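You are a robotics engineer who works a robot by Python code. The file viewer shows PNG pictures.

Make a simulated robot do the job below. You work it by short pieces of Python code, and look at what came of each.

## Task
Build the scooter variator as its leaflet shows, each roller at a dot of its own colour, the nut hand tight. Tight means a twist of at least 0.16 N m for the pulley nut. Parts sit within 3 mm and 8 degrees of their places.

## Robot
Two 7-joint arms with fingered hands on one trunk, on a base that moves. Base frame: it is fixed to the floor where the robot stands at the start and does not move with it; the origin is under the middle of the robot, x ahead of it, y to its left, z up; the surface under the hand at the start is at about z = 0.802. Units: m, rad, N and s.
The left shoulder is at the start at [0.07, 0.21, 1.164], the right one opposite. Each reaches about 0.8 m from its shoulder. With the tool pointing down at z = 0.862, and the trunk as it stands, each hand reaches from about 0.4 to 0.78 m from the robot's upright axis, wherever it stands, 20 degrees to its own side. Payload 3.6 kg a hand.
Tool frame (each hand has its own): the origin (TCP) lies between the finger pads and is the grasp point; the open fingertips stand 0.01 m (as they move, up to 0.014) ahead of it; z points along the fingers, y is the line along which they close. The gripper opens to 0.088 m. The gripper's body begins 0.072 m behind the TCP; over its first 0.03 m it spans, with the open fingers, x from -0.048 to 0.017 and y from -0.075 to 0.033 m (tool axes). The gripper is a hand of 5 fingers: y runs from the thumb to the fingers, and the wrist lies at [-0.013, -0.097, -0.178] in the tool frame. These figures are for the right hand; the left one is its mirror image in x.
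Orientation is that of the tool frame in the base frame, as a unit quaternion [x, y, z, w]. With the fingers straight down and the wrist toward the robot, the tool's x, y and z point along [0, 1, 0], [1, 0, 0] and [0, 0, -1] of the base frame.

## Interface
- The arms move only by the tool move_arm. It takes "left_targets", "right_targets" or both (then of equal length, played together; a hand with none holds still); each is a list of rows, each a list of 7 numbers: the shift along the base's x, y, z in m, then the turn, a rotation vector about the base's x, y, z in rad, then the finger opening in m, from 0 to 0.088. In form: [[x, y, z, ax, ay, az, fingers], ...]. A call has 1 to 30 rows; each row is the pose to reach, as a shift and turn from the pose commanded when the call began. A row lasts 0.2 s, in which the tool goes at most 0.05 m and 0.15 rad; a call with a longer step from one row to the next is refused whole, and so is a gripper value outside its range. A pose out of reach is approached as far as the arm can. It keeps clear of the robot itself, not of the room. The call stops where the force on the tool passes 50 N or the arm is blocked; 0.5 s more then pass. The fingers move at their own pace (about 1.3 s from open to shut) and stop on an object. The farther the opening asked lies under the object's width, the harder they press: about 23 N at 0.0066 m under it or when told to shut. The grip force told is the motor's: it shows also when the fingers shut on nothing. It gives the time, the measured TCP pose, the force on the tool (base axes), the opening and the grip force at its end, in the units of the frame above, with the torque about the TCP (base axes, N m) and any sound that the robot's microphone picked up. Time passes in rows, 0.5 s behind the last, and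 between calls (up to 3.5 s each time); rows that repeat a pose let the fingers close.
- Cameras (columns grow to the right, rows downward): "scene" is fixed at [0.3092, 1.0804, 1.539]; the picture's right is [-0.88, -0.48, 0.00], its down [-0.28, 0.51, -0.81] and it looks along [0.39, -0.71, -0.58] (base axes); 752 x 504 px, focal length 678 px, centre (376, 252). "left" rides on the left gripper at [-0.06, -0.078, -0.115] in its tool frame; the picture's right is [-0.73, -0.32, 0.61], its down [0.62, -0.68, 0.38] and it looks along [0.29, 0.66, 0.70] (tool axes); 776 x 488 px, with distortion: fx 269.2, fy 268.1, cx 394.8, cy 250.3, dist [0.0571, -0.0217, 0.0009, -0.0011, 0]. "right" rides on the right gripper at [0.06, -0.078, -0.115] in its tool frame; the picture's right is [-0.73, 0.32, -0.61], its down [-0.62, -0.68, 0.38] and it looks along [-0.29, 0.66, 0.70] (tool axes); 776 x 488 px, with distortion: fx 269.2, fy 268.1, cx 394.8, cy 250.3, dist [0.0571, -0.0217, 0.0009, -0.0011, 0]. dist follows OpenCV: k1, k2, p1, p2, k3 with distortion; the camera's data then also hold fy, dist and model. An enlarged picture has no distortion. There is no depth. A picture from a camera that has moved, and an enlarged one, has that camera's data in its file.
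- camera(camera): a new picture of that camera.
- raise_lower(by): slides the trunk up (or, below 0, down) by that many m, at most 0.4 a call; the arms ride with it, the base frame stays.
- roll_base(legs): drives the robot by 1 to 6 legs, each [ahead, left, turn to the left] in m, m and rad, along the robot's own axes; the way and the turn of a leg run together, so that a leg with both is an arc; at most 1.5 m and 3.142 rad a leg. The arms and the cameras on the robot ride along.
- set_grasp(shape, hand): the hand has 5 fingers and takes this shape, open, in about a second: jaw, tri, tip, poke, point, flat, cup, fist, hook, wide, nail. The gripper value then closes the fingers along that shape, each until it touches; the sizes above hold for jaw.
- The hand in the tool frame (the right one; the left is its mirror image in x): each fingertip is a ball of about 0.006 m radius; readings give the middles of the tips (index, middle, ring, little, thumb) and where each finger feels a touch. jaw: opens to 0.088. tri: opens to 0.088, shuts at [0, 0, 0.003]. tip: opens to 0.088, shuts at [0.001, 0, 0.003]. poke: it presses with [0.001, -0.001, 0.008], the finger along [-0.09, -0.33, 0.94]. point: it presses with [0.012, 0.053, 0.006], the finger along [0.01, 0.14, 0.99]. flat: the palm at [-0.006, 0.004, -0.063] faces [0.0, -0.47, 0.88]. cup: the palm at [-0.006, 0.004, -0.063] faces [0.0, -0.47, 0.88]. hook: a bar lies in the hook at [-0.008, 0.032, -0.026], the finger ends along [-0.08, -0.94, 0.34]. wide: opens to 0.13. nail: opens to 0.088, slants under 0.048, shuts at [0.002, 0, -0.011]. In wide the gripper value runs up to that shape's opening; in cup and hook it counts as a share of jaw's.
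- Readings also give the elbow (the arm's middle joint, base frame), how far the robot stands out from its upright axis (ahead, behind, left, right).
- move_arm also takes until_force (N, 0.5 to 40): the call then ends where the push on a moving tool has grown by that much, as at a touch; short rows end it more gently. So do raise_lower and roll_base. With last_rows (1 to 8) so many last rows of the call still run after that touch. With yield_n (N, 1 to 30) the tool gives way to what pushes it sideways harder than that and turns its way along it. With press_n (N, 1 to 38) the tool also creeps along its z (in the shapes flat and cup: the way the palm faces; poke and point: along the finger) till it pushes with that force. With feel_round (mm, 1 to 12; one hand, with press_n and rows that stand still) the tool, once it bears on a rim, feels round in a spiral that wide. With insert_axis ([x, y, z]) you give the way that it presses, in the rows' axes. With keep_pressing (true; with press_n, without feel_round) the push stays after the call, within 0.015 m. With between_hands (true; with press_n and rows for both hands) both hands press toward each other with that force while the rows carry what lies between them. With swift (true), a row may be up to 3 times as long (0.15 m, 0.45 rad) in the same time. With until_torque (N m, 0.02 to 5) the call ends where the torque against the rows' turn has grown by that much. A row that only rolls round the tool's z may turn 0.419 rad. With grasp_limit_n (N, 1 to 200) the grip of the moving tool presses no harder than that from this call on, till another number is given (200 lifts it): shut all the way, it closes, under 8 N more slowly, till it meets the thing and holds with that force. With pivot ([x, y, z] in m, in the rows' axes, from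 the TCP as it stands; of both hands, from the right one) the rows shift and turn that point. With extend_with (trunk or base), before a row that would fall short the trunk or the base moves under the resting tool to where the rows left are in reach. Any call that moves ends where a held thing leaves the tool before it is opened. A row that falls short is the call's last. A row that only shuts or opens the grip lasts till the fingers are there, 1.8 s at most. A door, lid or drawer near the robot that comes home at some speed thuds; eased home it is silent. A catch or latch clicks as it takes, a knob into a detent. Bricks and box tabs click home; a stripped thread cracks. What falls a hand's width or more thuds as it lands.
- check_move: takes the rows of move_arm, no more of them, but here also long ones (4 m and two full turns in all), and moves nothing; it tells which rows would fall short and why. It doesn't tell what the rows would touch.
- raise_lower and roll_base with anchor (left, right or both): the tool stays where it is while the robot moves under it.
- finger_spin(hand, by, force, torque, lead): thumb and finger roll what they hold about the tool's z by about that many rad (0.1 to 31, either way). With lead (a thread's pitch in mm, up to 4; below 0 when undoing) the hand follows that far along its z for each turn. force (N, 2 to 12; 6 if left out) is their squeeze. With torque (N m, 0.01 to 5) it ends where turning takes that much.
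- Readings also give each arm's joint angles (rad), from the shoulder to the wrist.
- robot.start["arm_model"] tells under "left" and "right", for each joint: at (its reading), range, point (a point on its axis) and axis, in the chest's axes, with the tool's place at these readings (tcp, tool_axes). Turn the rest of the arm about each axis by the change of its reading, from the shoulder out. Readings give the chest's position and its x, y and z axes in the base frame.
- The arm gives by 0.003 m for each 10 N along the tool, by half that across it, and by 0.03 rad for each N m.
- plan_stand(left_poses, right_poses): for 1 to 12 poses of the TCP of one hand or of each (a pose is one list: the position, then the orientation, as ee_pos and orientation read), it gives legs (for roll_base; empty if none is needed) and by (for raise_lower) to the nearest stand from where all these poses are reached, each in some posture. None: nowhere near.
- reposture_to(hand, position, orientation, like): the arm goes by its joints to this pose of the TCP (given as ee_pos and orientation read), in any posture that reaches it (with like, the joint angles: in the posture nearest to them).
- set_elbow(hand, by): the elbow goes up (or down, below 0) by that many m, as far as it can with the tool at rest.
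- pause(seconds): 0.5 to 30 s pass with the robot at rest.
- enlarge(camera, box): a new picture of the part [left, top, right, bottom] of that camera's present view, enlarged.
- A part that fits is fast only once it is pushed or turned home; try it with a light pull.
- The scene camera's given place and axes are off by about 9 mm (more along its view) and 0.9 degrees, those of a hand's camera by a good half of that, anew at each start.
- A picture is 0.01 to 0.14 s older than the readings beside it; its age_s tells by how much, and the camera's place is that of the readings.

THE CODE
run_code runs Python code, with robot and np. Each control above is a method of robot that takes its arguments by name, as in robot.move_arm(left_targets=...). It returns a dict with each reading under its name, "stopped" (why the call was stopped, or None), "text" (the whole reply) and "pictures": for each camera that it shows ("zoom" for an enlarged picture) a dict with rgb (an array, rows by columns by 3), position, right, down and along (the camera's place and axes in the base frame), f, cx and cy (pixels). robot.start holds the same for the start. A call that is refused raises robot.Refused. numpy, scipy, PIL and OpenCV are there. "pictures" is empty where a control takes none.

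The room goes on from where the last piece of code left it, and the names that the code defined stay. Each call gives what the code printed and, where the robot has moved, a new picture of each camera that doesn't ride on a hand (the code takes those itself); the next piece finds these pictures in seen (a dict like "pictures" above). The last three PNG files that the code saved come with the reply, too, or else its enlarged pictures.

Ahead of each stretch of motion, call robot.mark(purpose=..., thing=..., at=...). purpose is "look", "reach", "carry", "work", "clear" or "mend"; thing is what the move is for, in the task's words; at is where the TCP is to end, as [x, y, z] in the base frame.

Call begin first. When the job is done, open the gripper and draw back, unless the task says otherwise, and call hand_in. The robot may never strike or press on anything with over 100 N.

Request:
begin()

```text
The code runs in /workdir/runs/start0.
time: 0.0
left_ee_pos: [0.3774, 0.4269, 1.1513]
left_orientation: [0.707, 0.707, -0.001, 0.0]
left_force: [0.4, 0.8, 0.2]
left_ft_torque: [-0.02, 0.02, -0.02]
left_finger_gap: 0.0877
left_finger_force: 0.0
left_shape: jaw
left_fingertips: [[-0.0055, 0.049, 0.0015], [0.0092, 0.0494, 0.0033], [0.0242, 0.0504, -0.0004], [0.0363, 0.0472, -0.016], [0.0004, -0.0499, 0.0007]]
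left_joint angles: [0.752, 2.094, -0.457, 2.094, 1.908, -1.051, 0.283]
left_elbow: [-0.0062, 0.4835, 1.2868]
right_ee_pos: [0.5691, 0.0199, 1.1629]
right_orientation: [0.708, 0.707, -0.001, -0.001]
right_force: [1.1, -0.3, -0.1]
right_ft_torque: [0.02, 0.05, 0.03]
right_finger_gap: 0.0878
right_finger_force: 0.2
right_shape: jaw
right_fingertips: [[0.0061, 0.0485, 0.0018], [-0.0096, 0.0502, 0.0027], [-0.0223, 0.05, -0.0002], [-0.0356, 0.0479, -0.0156], [-0.0003, -0.0501, 0.0005]]
right_joint angles: [2.068, 0.239, -1.679, 1.445, 1.443, -1.412, 1.225]
right_elbow: [0.3376, -0.253, 1.3026]
trunk travel left (down, up): [-0.7, 0.24]
robot x, y, heading: [0.0024, 0.0008, -0.003]
stands out: [0.632, 0.267, 0.555, 0.317]
chest position: [0.0024, 0.002, 1.1644]
chest axes: [[1.0, 0.0, -0.0021], [0.0, 1.0, -0.0015], [0.0021, 0.0015, 1.0]]
at 0 s; pictures: scene
```

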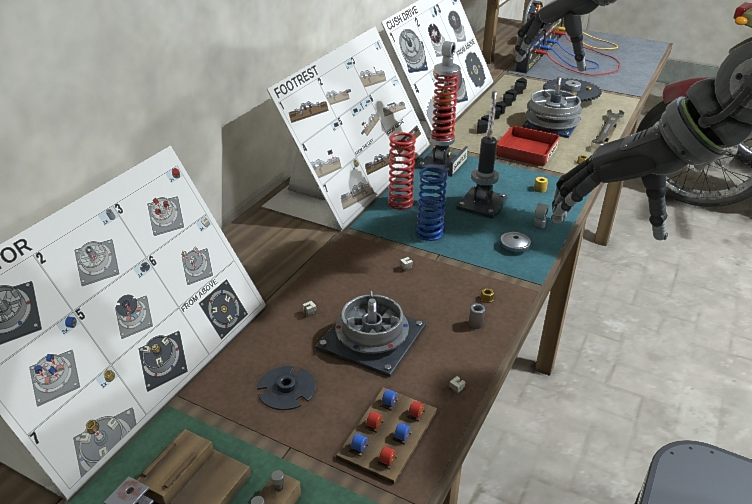

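```python
from PIL import Image
import numpy as np
def save(p, name):
    Image.fromarray(p['rgb']).save(name)
print(robot.start.keys())
r=robot.enlarge(camera='scene', box=[0,130,280,330]); save(r['pictures']['zoom'],'a1.png'); print(r['text'])
r=robot.enlarge(camera='scene', box=[0,290,280,500]); save(r['pictures']['zoom'],'a2.png')
r=robot.enlarge(camera='scene', box=[240,240,520,500]); save(r['pictures']['zoom'],'a3.png')
print({k:v for k,v in r['pictures']['zoom'].items() if k!='rgb'})
print(robot.start['arm_model'])
```

```text
dict_keys(['stopped', 'text', 'time', 'left_ee_pos', 'left_orientation', 'left_force', 'left_ft_torque', 'left_finger_gap', 'left_finger_force', 'left_shape', 'left_fingertips', 'left_joint angles', 'left_elbow', 'right_ee_pos', 'right_orientation', 'right_force', 'right_ft_torque', 'right_finger_gap', 'right_finger_force', 'right_shape', 'right_fingertips', 'right_joint angles', 'right_elbow', 'trunk travel left (down, up)', 'robot x, y, heading', 'stands out', 'chest position', 'chest axes', 'pictures', 'arm_model'])
2.52 times; it has an f, cx and cy of its own
{'position': array([0.3092, 1.0804, 1.539 ]), 'right': array([-0.878 , -0.4787,  0.    ]), 'down': array([-0.2783,  0.5104, -0.8136]), 'along': array([ 0.3895, -0.7144, -0.5814]), 'f': 1313.5, 'cx': 368.2, 'cy': 23.3, 'age_s': 0.034}
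{'left': {'at': [0.75171, 2.09405, -0.4578, 2.09492, 1.9073, -1.05051, 0.28292], 'range': [[-1.15192, 2.96706], [-0.40143, 2.56563], [-2.56563, 2.56563], [0.03491, 2.51327], [-2.86234, 2.86234], [-1.41372, 1.41372], [-3.00197, 3.00197]], 'point': [[0.0676, 0.1406, 0.0005], [0.0676, 0.2085, 0.0006], [0.0361, 0.2882, 0.0342], [-0.0106, 0.4805, 0.1225], [0.0839, 0.4829, 0.1466], [0.2749, 0.4349, 0.1678], [0.3081, 0.435, 0.124]], 'axis': [[0.0, -1.0, -0.0015], [0.7292, -0.001, 0.6844], [0.342, -0.8657, -0.3657], [0.2095, 0.4496, -0.8683], [-0.9642, 0.2425, -0.1071], [-0.2225, -0.9599, -0.1704], [-0.6044, -0.0014, 0.7967]], 'slides': [False, False, False, False, False, False, False], 'tcp': [0.3723, 0.4226, -0.0097], 'tool_axes': [[0.0001, 1.0, 0.0018], [1.0, -0.0001, 0.0032], [0.0032, 0.0018, -1.0]]}, 'right': {'at': [2.06856, 0.23894, -1.67901, 1.44513, 1.44374, -1.4111, 1.2247], 'range': [[-1.15192, 2.96706], [-0.40143, 2.56563], [-2.56563, 2.56563], [0.03491, 2.51327], [-2.86234, 2.86234], [-1.41372, 1.41372], [-3.00197, 3.00197]], 'point': [[0.0676, -0.1441, 0.0001], [0.0676, -0.212, 0.0], [0.1461, -0.2339, 0.0428], [0.3367, -0.2568, 0.1433], [0.3942, -0.1806, 0.1639], [0.4661, 0.0033, 0.1793], [0.4994, 0.0033, 0.1354]], 'axis': [[0.0, -1.0, -0.0015], [0.4794, 0.0013, -0.8776], [0.8527, -0.2374, 0.4654], [-0.4541, 0.1036, 0.8849], [0.3632, 0.9285, 0.0776], [0.7495, -0.3406, 0.5677], [0.6042, 0.0015, -0.7968]], 'slides': [False, False, False, False, False, False, False], 'tcp': [0.5636, 0.0162, 0.0018], 'tool_axes': [[0.0002, 1.0, 0.0021], [1.0, -0.0002, 0.003], [0.003, 0.0021, -1.0]]}}
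at 0 s; pictures: a1.png, a2.png, a3.png
```

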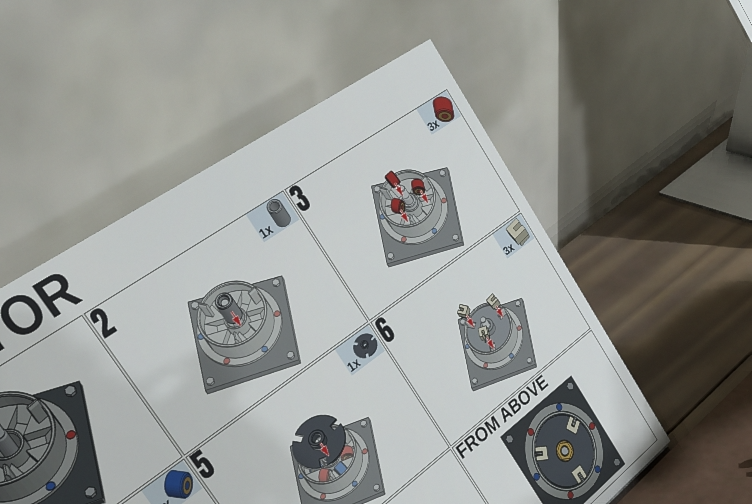

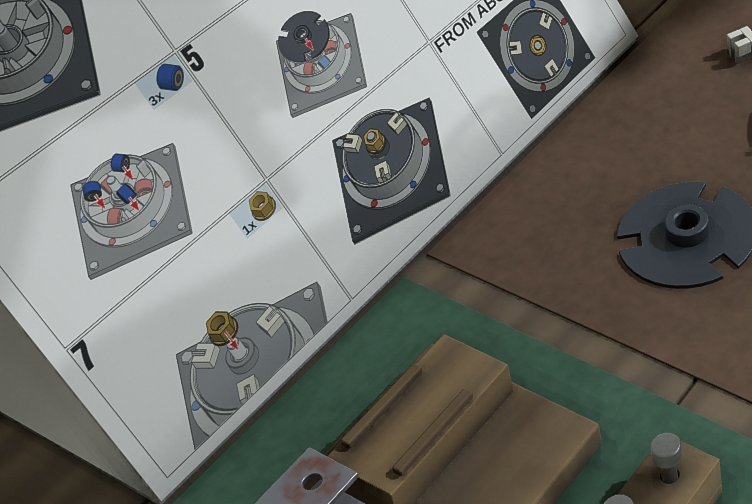

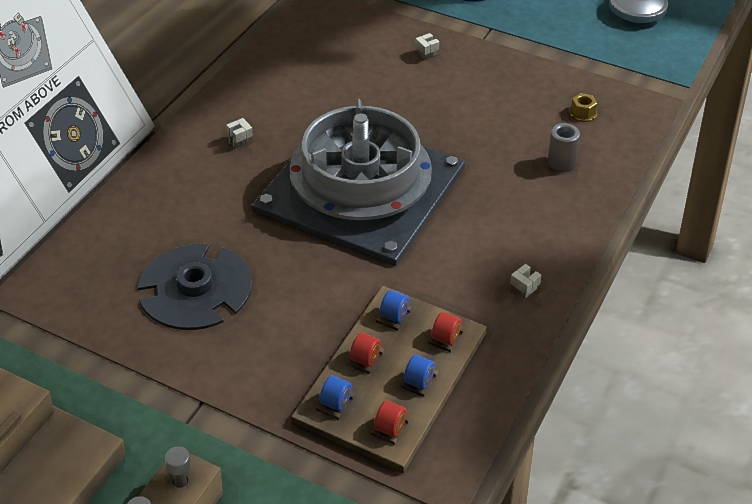

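```python
def zoom(box,name,cam='scene'):
    r=robot.enlarge(camera=cam, box=box); p=r['pictures']['zoom']; save(p,name); return p
zoom([60,195,150,295],'a1.png')
zoom([125,155,215,245],'a2.png')
zoom([165,210,255,345],'a3.png')
```

```text
at 0 s; pictures: a1.png, a2.png, a3.png
```

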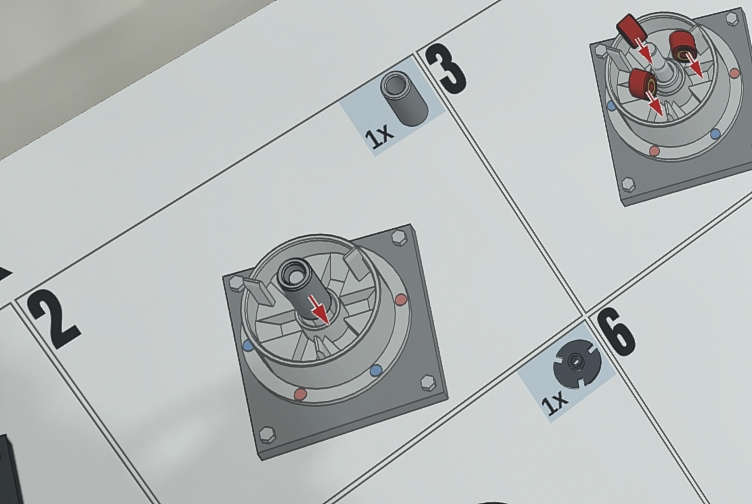

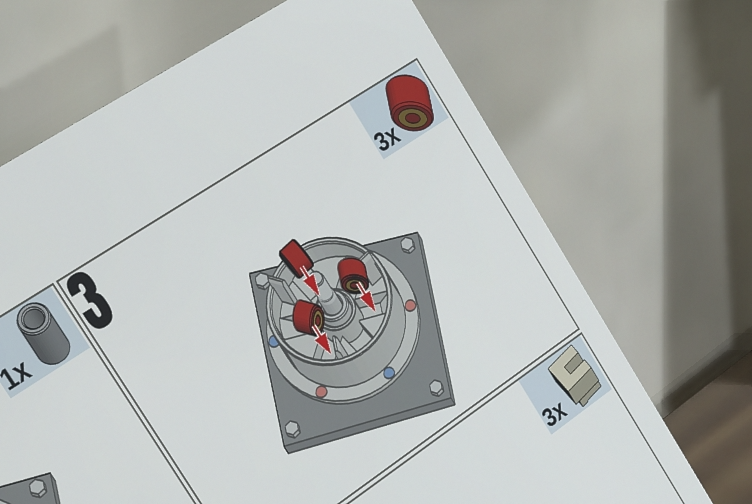

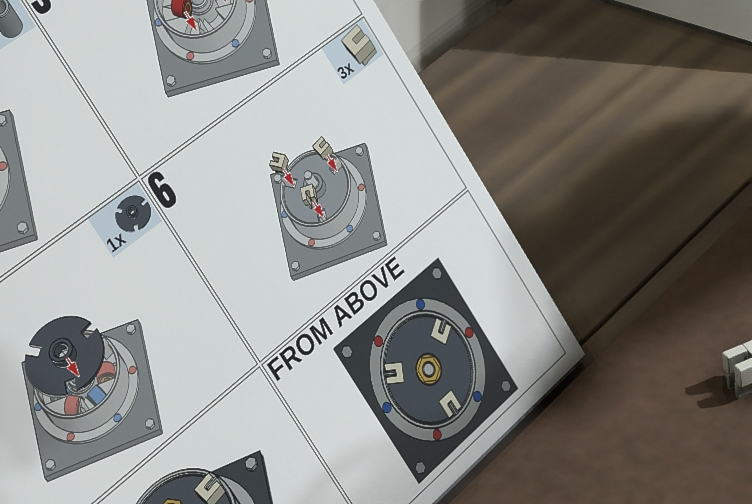

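```python
zoom([0,255,90,415],'a1.png')
zoom([95,250,205,400],'a2.png')
zoom([55,360,165,480],'a3.png')
```

```text
at 0 s; pictures: a1.png, a2.png, a3.png
```

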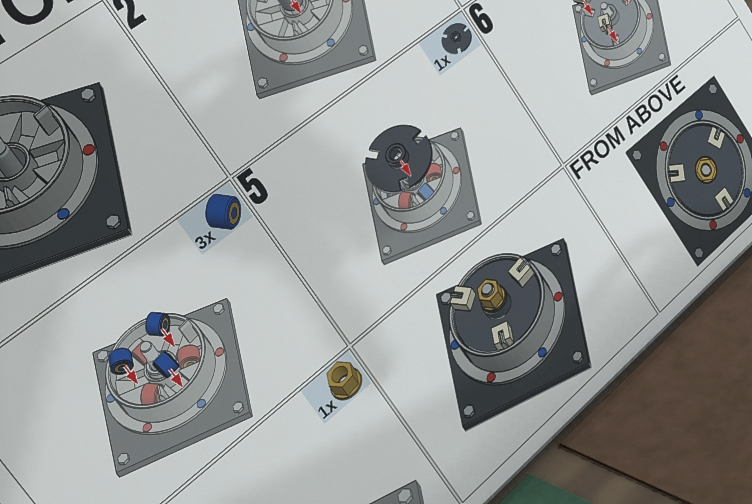

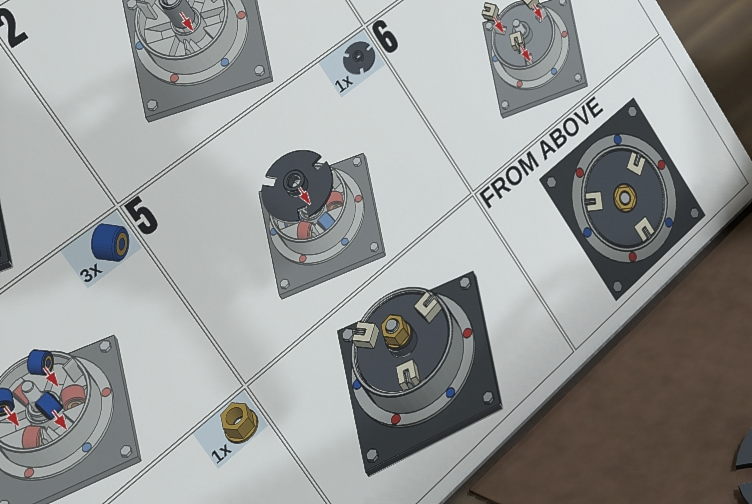

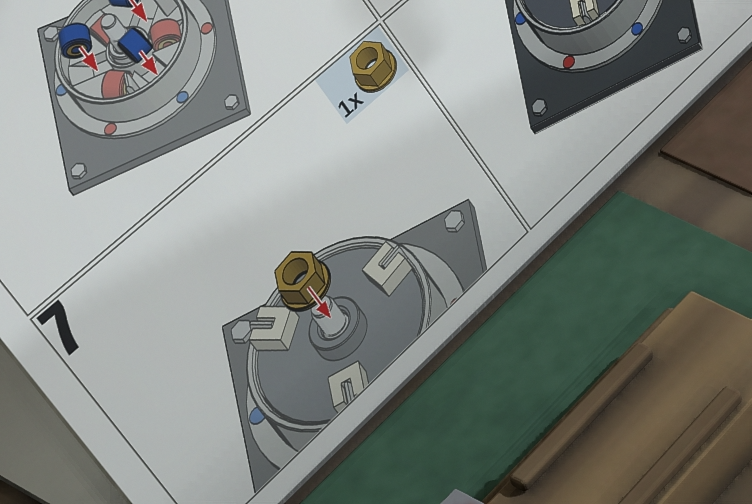

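```python
Z1=zoom([310,280,435,380],'a1.png')
Z2=zoom([325,380,450,490],'a2.png')
Z3=zoom([240,345,340,425],'a3.png')
```

```text
at 0 s; pictures: a1.png, a2.png, a3.png
```

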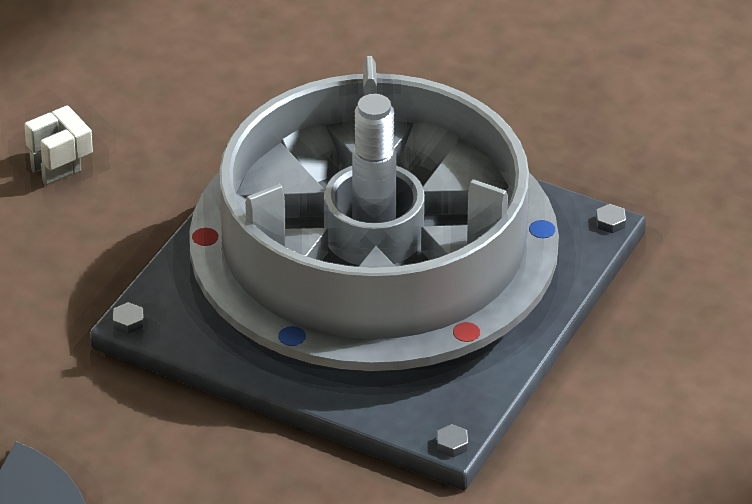

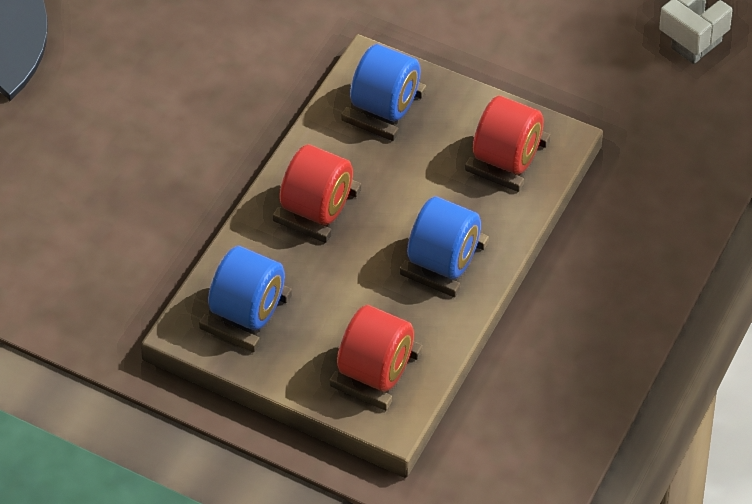

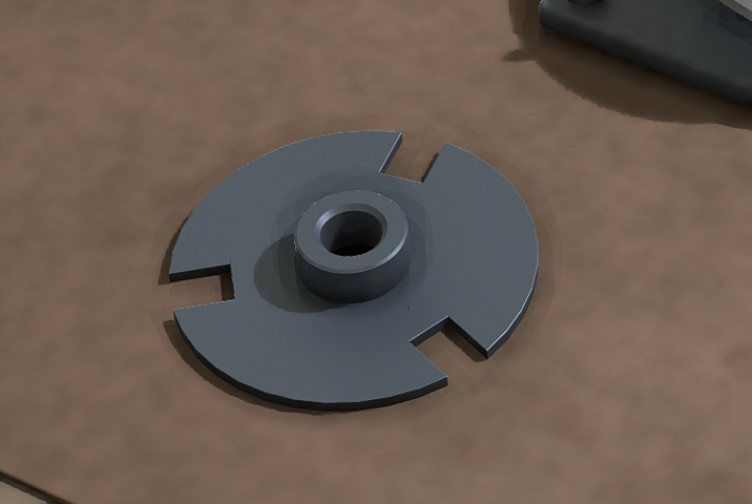

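```python
Z4=zoom([430,270,530,340],'a1.png')
Z5=zoom([410,350,510,420],'a2.png')
Z6=zoom([290,245,420,325],'a3.png')
for z in (Z1,Z2,Z3,Z4,Z5,Z6): print(z['f'],z['cx'],z['cy'])
```

```text
3415.0 393.6 -141.1
3104.6 323.3 -586.5
4268.8 917.8 -585.9
4878.6 -372.8 -129.6
4878.6 -228.8 -705.6
3919.6 497.5 61.1
at 0 s; pictures: a1.png, a2.png, a3.png
```

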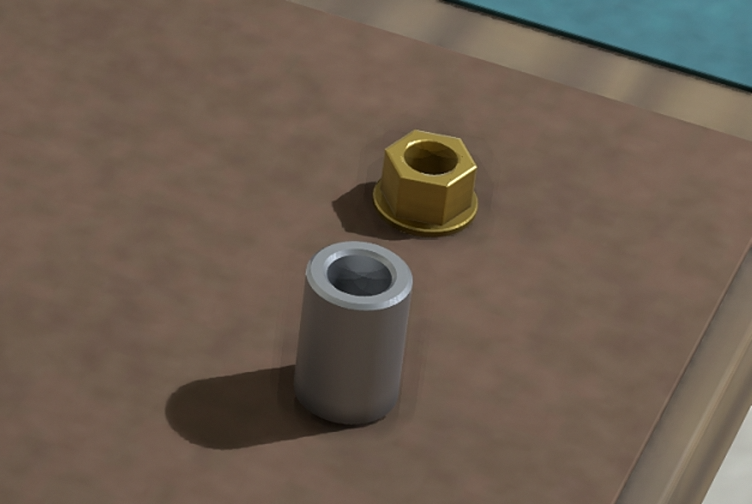

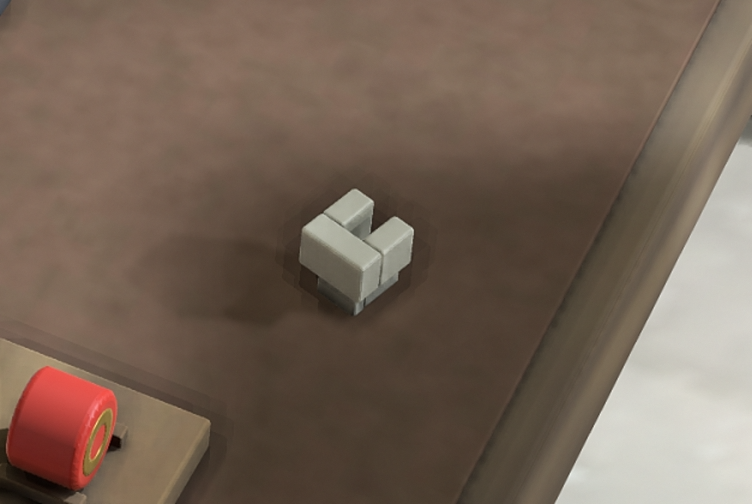

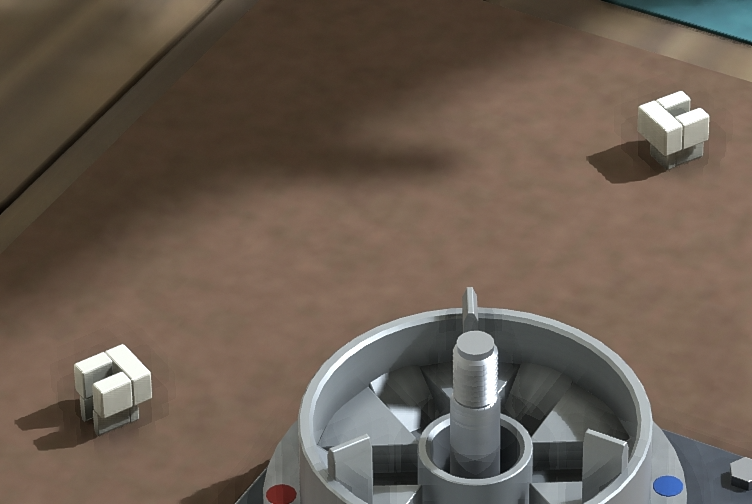

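```python
L0=robot.camera(camera='left')['pictures']['left']; save(L0,'a1.png')
R0=robot.camera(camera='right')['pictures']['right']; save(R0,'a2.png')
print({k:v for k,v in L0.items() if k!='rgb'})
print({k:v for k,v in R0.items() if k!='rgb'})
```

```text
{'position': array([0.3006, 0.3649, 1.2663]), 'right': array([-0.3253, -0.7265, -0.6054]), 'down': array([-0.6813,  0.6239, -0.3827]), 'along': array([ 0.6557,  0.288 , -0.698 ]), 'f': 269.2, 'cx': 394.8, 'cy': 250.3, 'fy': 268.1, 'dist': array([ 0.0571, -0.0217,  0.0009, -0.0011,  0.    ]), 'model': 'radial', 'age_s': 0.022}
{'position': array([0.4899, 0.079 , 1.2781]), 'right': array([ 0.3226, -0.7258,  0.6076]), 'down': array([-0.6815, -0.6235, -0.383 ]), 'along': array([ 0.6569, -0.2905, -0.6958]), 'f': 269.2, 'cx': 394.8, 'cy': 250.3, 'fy': 268.1, 'dist': array([ 0.0571, -0.0217,  0.0009, -0.0011,  0.    ]), 'model': 'radial', 'age_s': 0.048}
at 0 s; pictures: a1.png, a2.png
```

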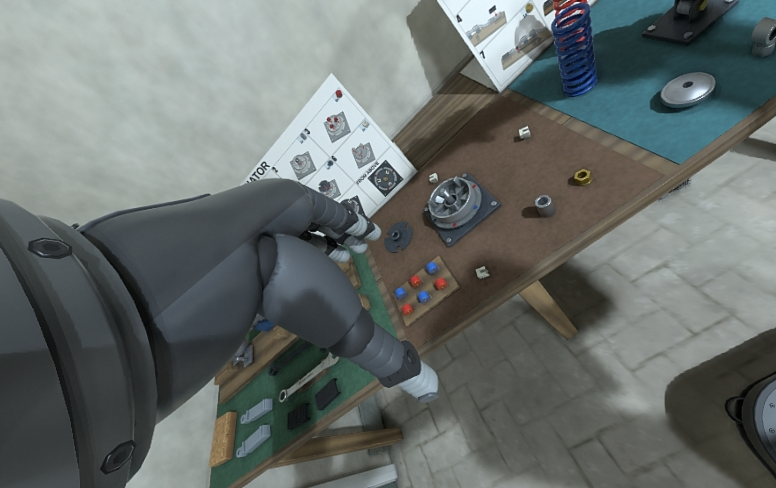

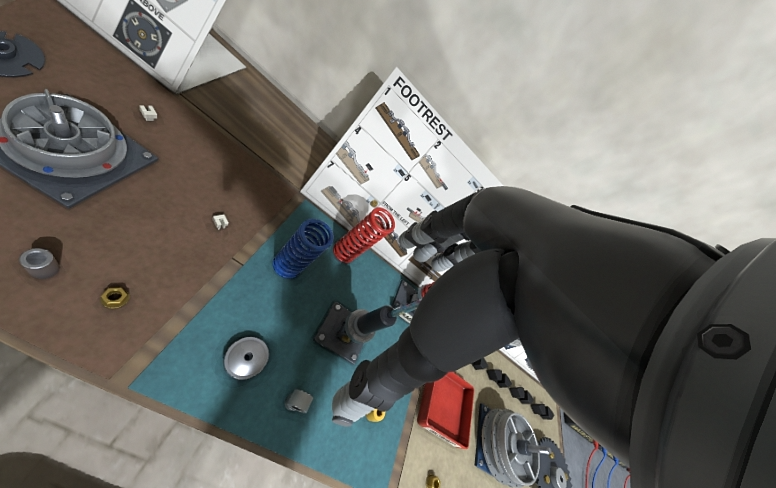

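```python
ZL1=zoom([375,155,515,255],'a1.png','left')
ZL2=zoom([380,240,510,330],'a2.png','left')
ZL3=zoom([480,110,620,230],'a3.png','left')
for z in (ZL1,ZL2,ZL3): print({k:v for k,v in z.items() if k!='rgb'})
```

```text
{'position': array([0.3006, 0.3649, 1.2663]), 'right': array([-0.3253, -0.7265, -0.6054]), 'down': array([-0.6813,  0.6239, -0.3827]), 'along': array([ 0.6557,  0.288 , -0.698 ]), 'f': 1314.2, 'cx': 145.2, 'cy': 464.1, 'age_s': 0.022}
{'position': array([0.3006, 0.3649, 1.2663]), 'right': array([-0.3253, -0.7265, -0.6054]), 'down': array([-0.6813,  0.6239, -0.3827]), 'along': array([ 0.6557,  0.288 , -0.698 ]), 'f': 1459.2, 'cx': 118.2, 'cy': 56.1, 'age_s': 0.022}
{'position': array([0.3006, 0.3649, 1.2663]), 'right': array([-0.3253, -0.7265, -0.6054]), 'down': array([-0.6813,  0.6239, -0.3827]), 'along': array([ 0.6557,  0.288 , -0.698 ]), 'f': 1105.2, 'cx': -235.2, 'cy': 569.5, 'age_s': 0.022}
at 0 s; pictures: a1.png, a2.png, a3.png
```

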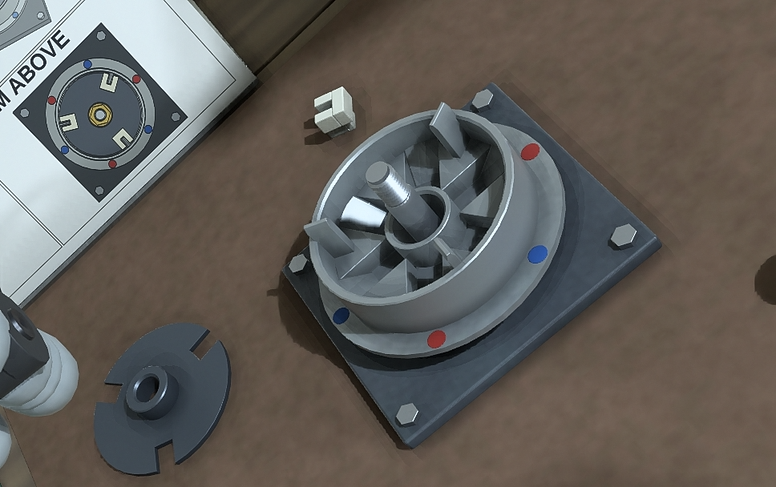

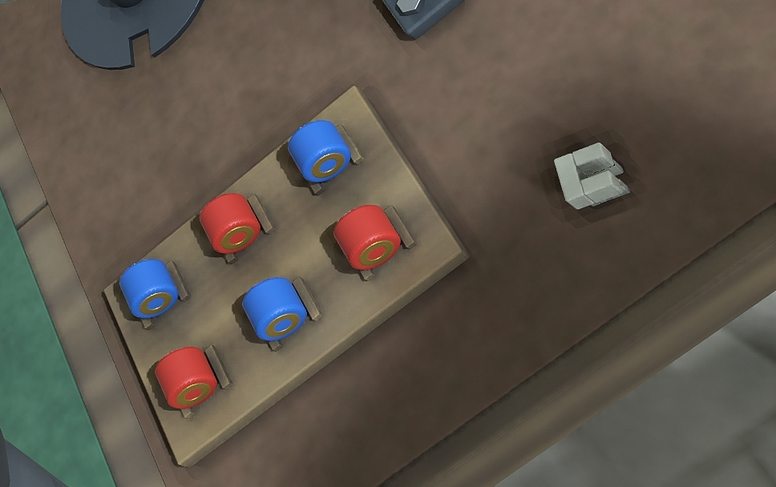

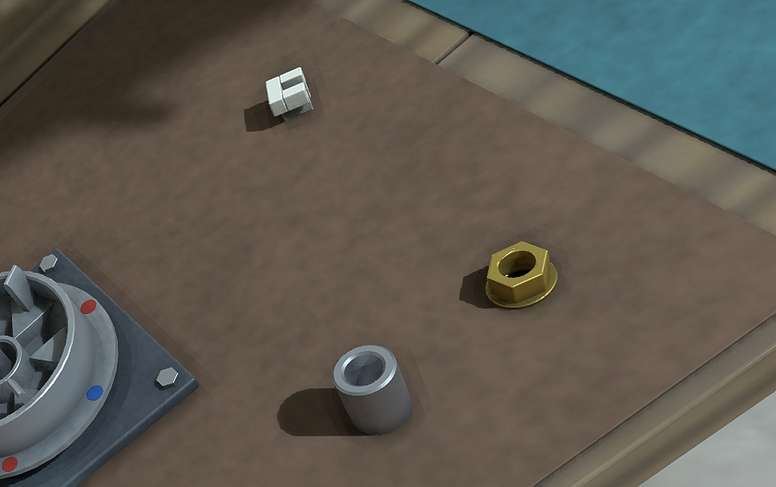

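```python
ZR1=zoom([0,70,180,210],'a1.png','right')
ZR2=zoom([0,200,240,330],'a2.png','right')
ZR3=zoom([0,0,200,120],'a3.png','right')
for z in (ZR1,ZR2,ZR3): print({k:v for k,v in z.items() if k!='rgb'})
```

```text
{'position': array([0.4899, 0.079 , 1.2781]), 'right': array([ 0.3226, -0.7258,  0.6076]), 'down': array([-0.6815, -0.6235, -0.383 ]), 'along': array([ 0.6569, -0.2905, -0.6958]), 'f': 927.6, 'cx': 1419.9, 'cy': 622.5, 'age_s': 0.048}
{'position': array([0.4899, 0.079 , 1.2781]), 'right': array([ 0.3226, -0.7258,  0.6076]), 'down': array([-0.6815, -0.6235, -0.383 ]), 'along': array([ 0.6569, -0.2905, -0.6958]), 'f': 899.5, 'cx': 1282.0, 'cy': 195.9, 'age_s': 0.048}
{'position': array([0.4899, 0.079 , 1.2781]), 'right': array([ 0.3226, -0.7258,  0.6076]), 'down': array([-0.6815, -0.6235, -0.383 ]), 'along': array([ 0.6569, -0.2905, -0.6958]), 'f': 919.3, 'cx': 1415.8, 'cy': 911.5, 'age_s': 0.048}
at 0 s; pictures: a1.png, a2.png, a3.png
```

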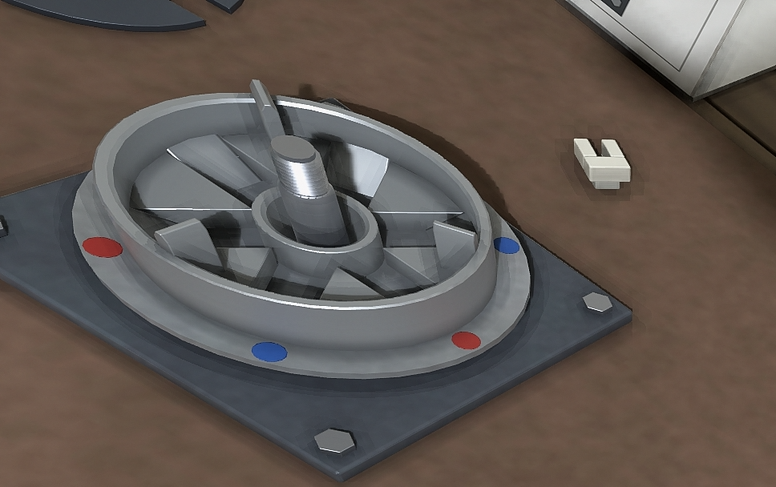

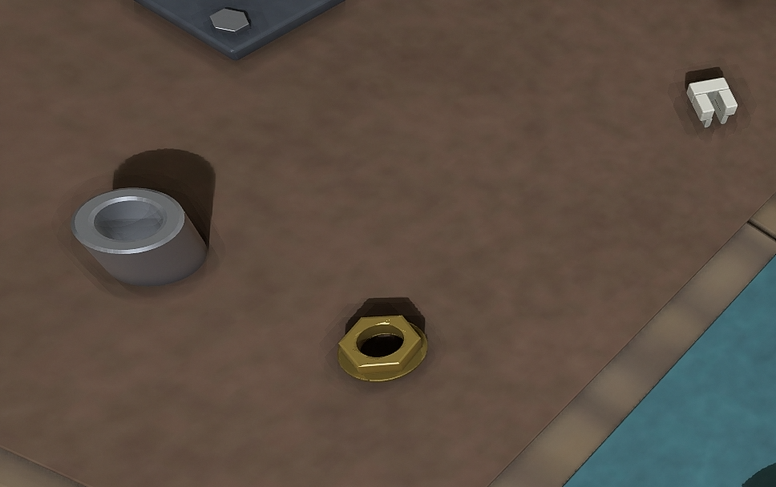

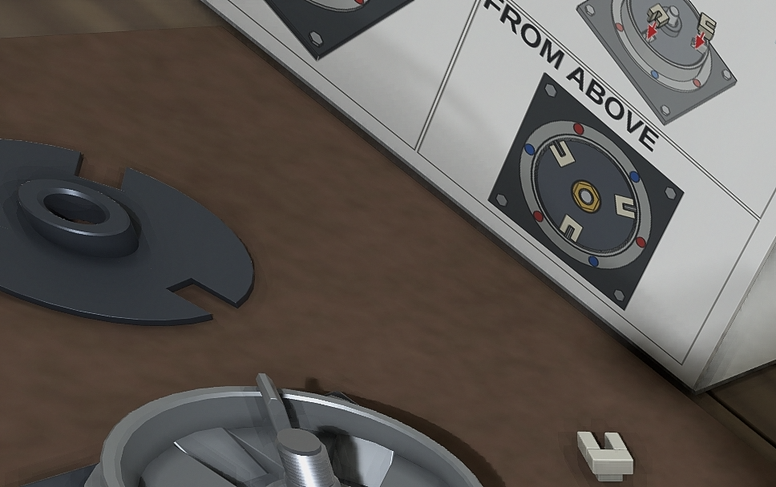

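```python
import cv2
from scipy.spatial.transform import Rotation as Rot
from scipy.optimize import least_squares
np.set_printoptions(precision=4,suppress=True,linewidth=150)
def camR(p):
    M=np.array([p['right'],p['down'],p['along']],float).T
    U,S,Vt=np.linalg.svd(M); return U@Vt   # cam->base
def ray(p,uv,corr=None):
    R=camR(p); o=np.array(p['position'],float)
    if corr is not None:
        o=o+R@corr[:3]; R=R@Rot.from_rotvec(corr[3:]).as_matrix()
    if 'dist' in p:
        K=np.array([[p['f'],0,p['cx']],[0,p['fy'],p['cy']],[0,0,1]])
        n=cv2.undistortPoints(np.array([[uv]],float),K,np.array(p['dist']))[0,0]
    else: n=[(uv[0]-p['cx'])/p['f'],(uv[1]-p['cy'])/p['f']]
    d=R@np.array([n[0],n[1],1.0]); return o,d/np.linalg.norm(d)
def proj(p,X,corr=None):
    R=camR(p); o=np.array(p['position'],float)
    if corr is not None:
        o=o+R@corr[:3]; R=R@Rot.from_rotvec(corr[3:]).as_matrix()
    X=np.atleast_2d(X); c=(X-o)@R
    if 'dist' in p:
        K=np.array([[p['f'],0,p['cx']],[0,p['fy'],p['cy']],[0,0,1]])
        return cv2.projectPoints(c,np.zeros(3),np.zeros(3),K,np.array(p['dist']))[0][:,0]
    return np.c_[c[:,0]/c[:,2]*p['f']+p['cx'],c[:,1]/c[:,2]*p['f']+p['cy']]
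def onz(p,uv,z,corr=None):
    o,d=ray(p,uv,corr); return o+d*(z-o[2])/d[2]
def tri(rays):
    A=np.zeros((3,3));b=np.zeros(3)
    for o,d in rays:
        M=np.eye(3)-np.outer(d,d);A+=M;b+=M@o
    X=np.linalg.solve(A,b)
    return X,[np.linalg.norm(np.cross(X-o,d)) for o,d in rays]
obs={
'shaft':[('s',Z1,(374,105)),('l',ZL1,(378,173)),('r',ZR1,(293,149))],
'bA':[('s',Z1,(128,313)),('l',ZL1,(298,262))],
'bB':[('s',Z1,(452,436)),('l',ZL1,(406,412))],
'bC':[('s',Z1,(611,213)),('l',ZL1,(623,234)),('r',ZR1,(334,439))],
'bD':[('l',ZL1,(482,97)),('r',ZR1,(597,300))],
'dB1':[('s',Z1,(292,335.5)),('l',ZL1,(341,316))],
'dR1':[('s',Z1,(466,331)),('l',ZL1,(436,339)),('r',ZR1,(102,247))],
'dB2':[('s',Z1,(541.5,229)),('l',ZL1,(537,254)),('r',ZR1,(269,351.5))],
'dR2':[('l',ZL1,(530,151.5)),('r',ZR1,(466,340.5))],
'bush':[('s',Z4,(359,273)),('l',ZL3,(365,369)),('r',ZR2,(129,218))],
'nut':[('s',Z4,(430,157)),('l',ZL3,(518,263)),('r',ZR2,(380,342))],
'plate':[('s',Z3,(351,229)),('l',ZL1,(147,386)),('r',ZR3,(75,206))],
'trayc1':[('s',Z2,(602,130)),('l',ZL2,(468,256))],
'trayc2':[('s',Z2,(359,35)),('l',ZL2,(355,86))],
'trayc3':[('s',Z2,(142,343)),('l',ZL2,(102,291))],
'trayc4':[('s',Z2,(407,460)),('l',ZL2,(177,462))],
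}
for k,v in obs.items():
    X,e=tri([ray(p,uv) for c,p,uv in v]); print(k,X,np.array(e)*1000)
def BA(obs,extra=None):
    names=list(obs); ci={'s':0,'l':1,'r':2}
    X0=np.array([tri([ray(p,uv) for c,p,uv in obs[k]])[0] for k in names])
    sig=np.array([[.005,.005,.008,.009,.009,.009],[.003,.003,.004,.005,.005,.005],[.003,.003,.004,.005,.005,.005]])
    def f(x):
        C=x[:18].reshape(3,6);X=x[18:].reshape(-1,3);res=[(C/sig).ravel()]
        for i,k in enumerate(names):
            for c,p,uv in obs[k]: res.append((proj(p,X[i],C[ci[c]])[0]-uv)/1.0)
        if extra: res.append(extra(dict(zip(names,X)),C))
        return np.concatenate(res)
    s=least_squares(f,np.r_[np.zeros(18),X0.ravel()],x_scale=1e-3)
    return s.x[:18].reshape(3,6),dict(zip(names,s.x[18:].reshape(-1,3))),s
def ex(P,C):
    r=[]
    for g in (['bA','bB','bC','bD'],['dB1','dR1','dB2','dR2'],['trayc1','trayc2','trayc3','trayc4']):
        z=np.array([P[k][2] for k in g]); r+=list((z-z.mean())/0.0003)
    return np.array(r)
C,P,s=BA(obs,ex)
print(C); print(s.cost)
for k in P: print(k,P[k])
```

```text
shaft [0.6967 0.3776 0.8759] [2.8313 6.9536 6.9999]
bA [0.7574 0.4345 0.8121] [4.2474 4.2474]
bB [0.6453 0.4331 0.8114] [4.4982 4.4982]
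bC [0.6422 0.3206 0.8118] [2.8959 7.2995 7.0563]
bD [0.7467 0.3193 0.8227] [5.8231 5.8231]
dB1 [0.7009 0.4305 0.8245] [4.049 4.049]
dR1 [0.6512 0.4033 0.8244] [2.8928 7.5879 7.6931]
dB2 [0.6522 0.3507 0.8242] [2.9367 7.5089 7.3585]
dR2 [0.6917 0.3219 0.8341] [6.0759 6.0759]
bush [0.5643 0.2676 0.8347] [3.2236 6.8769 6.7426]
nut [0.5728 0.1954 0.8135] [3.3437 7.3177 7.4248]
plate [0.7547 0.5324 0.814 ] [2.9416 8.2788 8.0578]
trayc1 [0.5474 0.468  0.8043] [2.7675 2.7675]
trayc2 [0.6321 0.4699 0.8068] [4.2458 4.2458]
trayc3 [0.6299 0.6058 0.8085] [4.0359 4.0359]
trayc4 [0.5463 0.6039 0.8077] [4.4849 4.4849]
[[ 0.0004 -0.0006  0.0035  0.0044  0.0038 -0.005 ]
 [ 0.0023  0.0026 -0.0023 -0.0037  0.0061 -0.0033]
 [ 0.0013 -0.0034  0.0013 -0.0005  0.0035  0.0047]]
32.469733638161344
shaft [0.6953 0.3743 0.8783]
bA [0.7505 0.431  0.8148]
bB [0.6387 0.4294 0.8148]
bC [0.6405 0.3175 0.815 ]
bD [0.7526 0.3194 0.8149]
dB1 [0.6945 0.4268 0.8271]
dR1 [0.6497 0.3997 0.8272]
dB2 [0.6505 0.3474 0.8272]
dR2 [0.6964 0.322  0.8271]
bush [0.5628 0.265  0.8385]
nut [0.5711 0.1934 0.8181]
plate [0.753  0.5284 0.8157]
trayc1 [0.5412 0.4639 0.8093]
trayc2 [0.6257 0.4657 0.8097]
trayc3 [0.6239 0.6005 0.8099]
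trayc4 [0.5403 0.5985 0.8098]
at 0 s; pictures: none, as the robot has not moved
```

```python
ZL4=zoom([420,170,490,235],'a1.png','left')
ZR4=zoom([0,85,125,175],'a2.png','right')
Z7=zoom([332,286,412,346],'a3.png')
for z in (ZL4,ZR4,Z7): print(z['f'],z['cx'],z['cy'])
```

```text
2019.3 -61.3 601.9
1431.4 2114.3 876.2
5691.7 409.6 -285.6
at 0 s; pictures: a1.png, a2.png, a3.png
```

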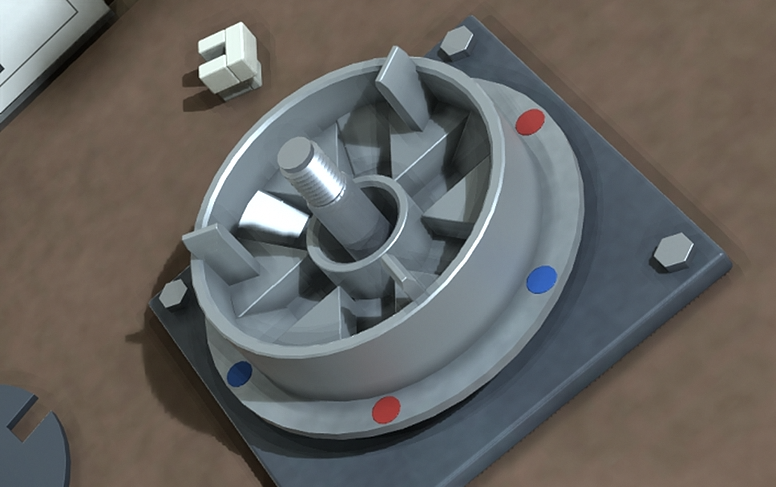

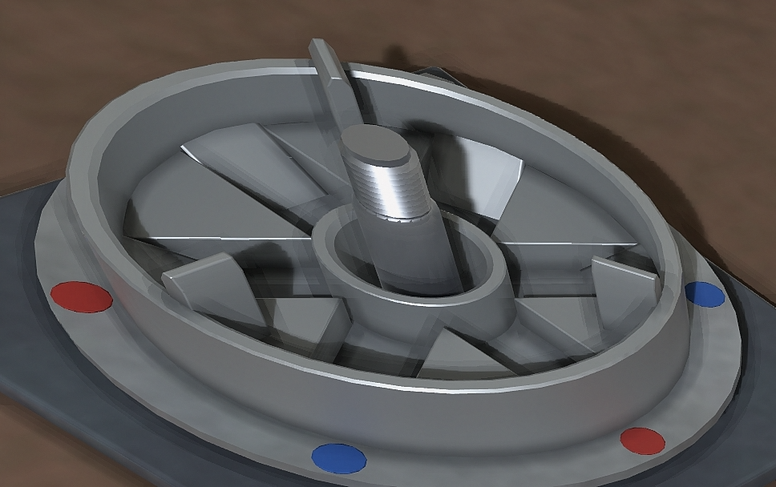

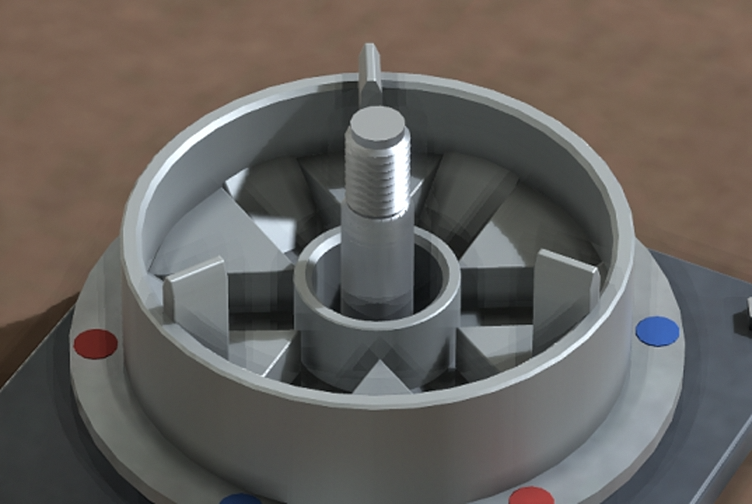

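```python
CS,CL,CR=C
c0=np.array([0.6955,0.3743])
def t3(*a):
    X,e=tri([ray(p,uv,cc) for p,uv,cc in a]); return X,np.round(np.array(e)*1000,1)
def pol(X): d=X[:2]-c0; return 'r=%.1f ang=%.1f z=%.4f'%(np.hypot(*d)*1000,np.degrees(np.arctan2(d[1],d[0])),X[2])
# rib tops
for n,a in {
 'rib60 in':[(Z7,(222,258),CS),(ZL4,(216,225),CL),(ZR4,(325,52),CR)],
 'rib60 out':[(Z7,(168,279),CS),(ZL4,(185,237),CL),(ZR4,(316,39),CR)],
 'rib180 in':[(Z7,(541,251),CS),(ZR4,(224,254),CR)],
 'rib180 out':[(Z7,(597,269),CS),(ZR4,(168,274),CR)],
 'rib300 in':[(ZL4,(380,79),CL),(ZR4,(594,258),CR),(Z7,(370,55),CS)],
 'rib300 out':[(ZL4,(396,47),CL),(ZR4,(656,276),CR),(Z7,(370,43),CS)],
 'shaft':[(ZL4,(295,155),CL),(ZR4,(376,145),CR),(Z7,(377,124),CS)],
 'wedge corner':[(ZL4,(466,112),CL),(ZR4,(572,372),CR)],
 'wedge corner2':[(ZL4,(239,315),CL),(ZR4,(259,124),CR)],
 'wedge corner3':[(ZL4,(259,191),CL),(ZR4,(636,244),CR),(Z7,(224,184),CS)],
 'wedge corner4':[(ZL4,(239,225),CL),(ZR4,(523,160),CR)],
 'wedge tip':[(ZL4,(338,288),CL),(ZR4,(312,238),CR),(Z7,(380,360),CS)],
 'wedge tip2':[(ZL4,(421,217),CL),(ZR4,(444,328),CR)],
 }.items():
    X,e=t3(*a); print(n,X,pol(X),e)
def fitcirc(views,r0,z0,c=None):
    def f(x):
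        cc=x[2:4] if c is None else c
        return np.array([np.hypot(*(onz(p,uv,x[1],k)[:2]-cc))-x[0] for p,k,pts in views for uv in pts])*1000
    s=least_squares(f,[r0,z0]+(list(c0) if c is None else []),x_scale=1e-3); return s.x,np.abs(s.fun).max()
print('rim out',fitcirc([(Z7,CS,[(122,235),(634,240),(380,408),(330,73),(200,357),(560,357)]),(ZR4,CR,[(68,165),(678,275),(480,392),(270,59)]),(ZL4,CL,[(192,265),(504,160),(290,357),(420,57)])],.045,.85))
print('rim in',fitcirc([(Z7,CS,[(138,235),(618,240),(380,395),(330,83)]),(ZR4,CR,[(97,165),(662,262),(480,380),(270,72)]),(ZL4,CL,[(490,160),(290,346),(430,68)])],.043,.85))
print('hub out',fitcirc([(Z7,CS,[(294,275),(461,275),(378,330)]),(ZR4,CR,[(312,235),(505,265),(430,305)]),(ZL4,CL,[(307,237),(408,208),(340,272)])],.014,.84))
print('hub in',fitcirc([(Z7,CS,[(307,275),(448,275),(378,319)]),(ZR4,CR,[(329,235),(492,265),(430,296)]),(ZL4,CL,[(316,237),(399,210),(342,264)])],.012,.84))
print('shaft top',[np.linalg.norm(onz(Z7,uv,.8783,CS)[:2]-onz(Z7,(377,124),.8783,CS)[:2]) for uv in [(350,124),(404,124)]], 'shaft w',72/5691.7*np.dot(np.array([.6955,.3743,.86])-Z7['position'],Z7['along']))
```

```text
rib60 in [0.7112 0.4049 0.8644] r=34.4 ang=62.8 z=0.8644 [1.1 2.1 2.8]
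rib60 out [0.7169 0.4128 0.8616] r=44.0 ang=61.0 z=0.8616 [0.3 0.4 0.3]
rib180 in [0.6617 0.3738 0.8621] r=33.8 ang=-179.2 z=0.8621 [0.1 0.1]
rib180 out [0.6509 0.3734 0.8623] r=44.6 ang=-178.8 z=0.8623 [0.3 0.3]
rib300 in [0.712  0.3445 0.8646] r=34.1 ang=-61.1 z=0.8646 [2.  0.8 2.6]
rib300 out [0.7181 0.3363 0.862 ] r=44.2 ang=-59.3 z=0.8620 [0.5 0.4 0.3]
shaft [0.6953 0.3744 0.8783] r=0.2 ang=155.9 z=0.8783 [0.4 0.2 0.4]
wedge corner [0.6929 0.3332 0.8481] r=41.1 ang=-93.6 z=0.8481 [1.7 1.7]
wedge corner2 [0.7021 0.4159 0.8383] r=42.1 ang=81.0 z=0.8383 [0.2 0.2]
wedge corner3 [0.7345 0.3733 0.8393] r=39.1 ang=-1.5 z=0.8393 [16.8 12.2  8.2]
wedge corner4 [0.7459 0.4017 0.8213] r=57.3 ang=28.5 z=0.8213 [0.7 0.7]
wedge tip [0.6868 0.3891 0.8366] r=17.2 ang=120.5 z=0.8366 [0.4 0.3 0.3]
wedge tip2 [0.6878 0.3603 0.8353] r=16.0 ang=-118.8 z=0.8353 [0.1 0.1]
rim out (array([0.0471, 0.8527, 0.6952, 0.3741]), np.float64(0.7726417109304162))
rim in (array([0.0439, 0.8527, 0.6956, 0.374 ]), np.float64(0.875541617938451))
hub out (array([0.0154, 0.8426, 0.6954, 0.3743]), np.float64(0.24675501314285267))
hub in (array([0.0129, 0.8429, 0.6954, 0.3741]), np.float64(0.49566267086165183))
shaft top [np.float64(0.0049123285905197725), np.float64(0.004912791024768456)] shaft w 0.013278353546392114
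at 0 s; pictures: none, as the robot has not moved
```

```python
ZL5=zoom([388,255,456,318],'a1.png','left')
Z8=zoom([345,385,430,470],'a2.png')
Z9=zoom([125,180,200,240],'a3.png')
for z in (ZL5,Z8): print(z['f'],z['cx'],z['cy'])
```

```text
2081.2 177.8 -36.1
4017.7 307.8 -788.6
at 0 s; pictures: a1.png, a2.png, a3.png
```

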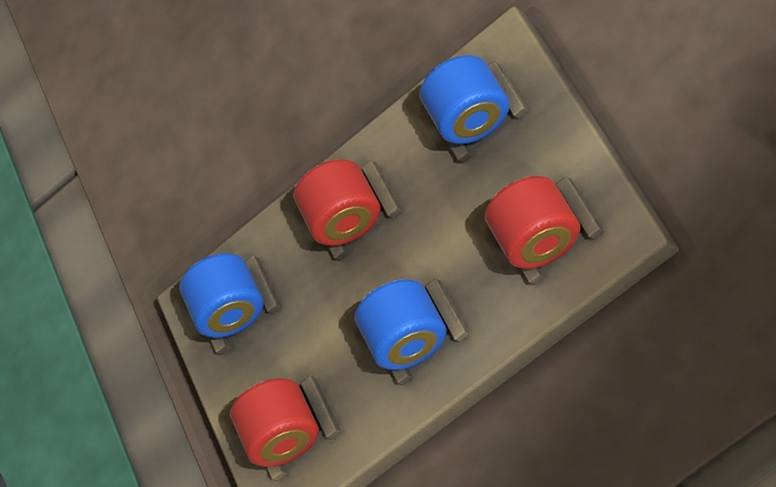

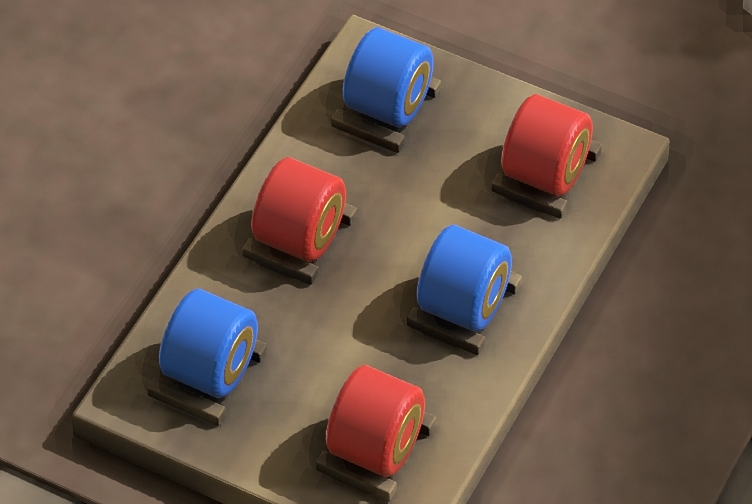

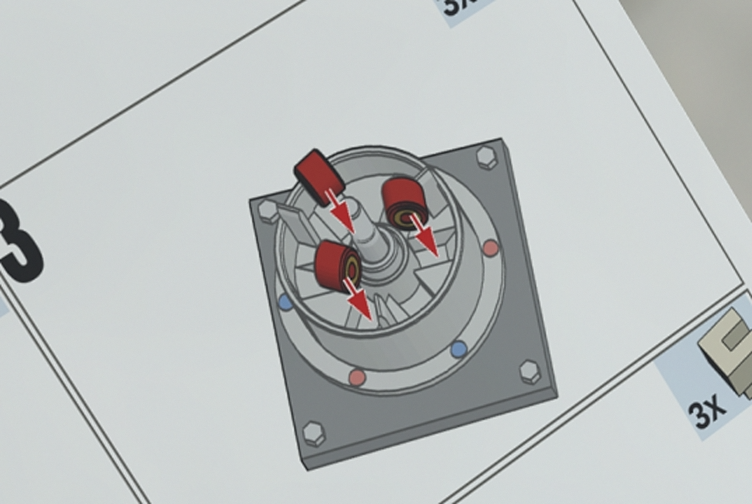

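```python
faces={'B1':((419,87),(478,119)),'R1':((577,157),(546,245)),'R2':((329,218),(348,223)),'B2':((496,288),(413,347)),'B3':((239,354),(231,316)),'R3':((408,433),(284,445))}
RF={}
for k,(a,b) in faces.items():
    X,e=t3((Z8,a,CS),(ZL5,b,CL)); RF[k]=X; print(k,X,e)
def cmask(p,col):
    im=p['rgb'].astype(float); r,g,b=im[...,0],im[...,1],im[...,2]
    return ((b>r*1.5+5)&(b>40)) if col=='B' else ((r>g*1.8)&(r>50))
def hull_of(p,col,uv):
    m=cmask(p,col).astype(np.uint8); m=cv2.morphologyEx(m,cv2.MORPH_OPEN,np.ones((2,2)))
    cs,_=cv2.findContours(m,cv2.RETR_EXTERNAL,cv2.CHAIN_APPROX_NONE)
    cs=[c for c in cs if cv2.contourArea(c)>300]
    c=min(cs,key=lambda c:np.linalg.norm(c[:,0].mean(0)-uv)); return c[:,0].astype(float)
th=np.linspace(0,2*np.pi,72,endpoint=False)
def roller_pts(c,yaw,R,L,ch=0.001):
    a=np.array([np.cos(yaw),np.sin(yaw),0]);b=np.array([-np.sin(yaw),np.cos(yaw),0]);z=np.array([0,0,1.])
    circ=np.outer(np.cos(th),b)+np.outer(np.sin(th),z)
    return np.vstack([c+s*a*l+circ*r for s in(-1,1) for l,r in((L/2,R-ch),(L/2-ch,R))])
D=np.c_[np.cos(th),np.sin(th)]
sup={k:[(hull_of(p,k[0],uv)@D.T).max(0)+0.3 for p,uv in ((Z8,faces[k][0]),(ZL5,faces[k][1]))] for k in faces}
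ks=list(faces)
def f(x):
    res=[]
    for i,k in enumerate(ks):
        pts=roller_pts(x[4+3*i:7+3*i],x[0],x[1],x[2],x[3])
        for j,(p,cc) in enumerate(((Z8,CS),(ZL5,CL))): res.append((proj(p,pts,cc)@D.T).max(0)-sup[k][j])
    return np.concatenate(res)
s=least_squares(f,np.r_[0,.01,.016,.001,np.concatenate([RF[k]+[.008,0,0] for k in ks])],x_scale=1e-3,loss='soft_l1')
print(s.x[:4],np.std(s.fun)); ROL={k:s.x[4+3*i:7+3*i] for i,k in enumerate(ks)}; print(ROL)
```

```text
B1 [0.597  0.4875 0.8208] [0.3 0.3]
R1 [0.5552 0.4885 0.8204] [0.3 0.3]
R2 [0.5964 0.5328 0.8209] [0. 0.]
B2 [0.5545 0.5321 0.8207] [0.2 0.2]
B3 [0.596  0.5757 0.8205] [0.1 0.1]
R3 [0.5539 0.5764 0.8206] [0.4 0.4]
[0.0194 0.0099 0.0149 0.0008] 0.6436816981025356
{'B1': array([0.6045, 0.488 , 0.8204]), 'R1': array([0.5626, 0.4886, 0.8202]), 'R2': array([0.6039, 0.5333, 0.8201]), 'B2': array([0.5619, 0.5325, 0.8201]), 'B3': array([0.6032, 0.576 , 0.82  ]), 'R3': array([0.5613, 0.5766, 0.8198])}
at 0 s; pictures: none, as the robot has not moved
```

```python
ZS1=zoom([440,368,476,400],'a1.png')
ZS2=zoom([292,294,328,324],'a2.png')
ZS3=zoom([388,250,424,278],'a3.png')
for z in (ZS1,ZS2,ZS3): print(z['f'],z['cx'],z['cy'])
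```

```text
10671.9 -915.5 -1827.0
10841.3 1432.0 -660.0
10841.3 -104.0 60.0
at 0 s; pictures: a1.png, a2.png, a3.png
```

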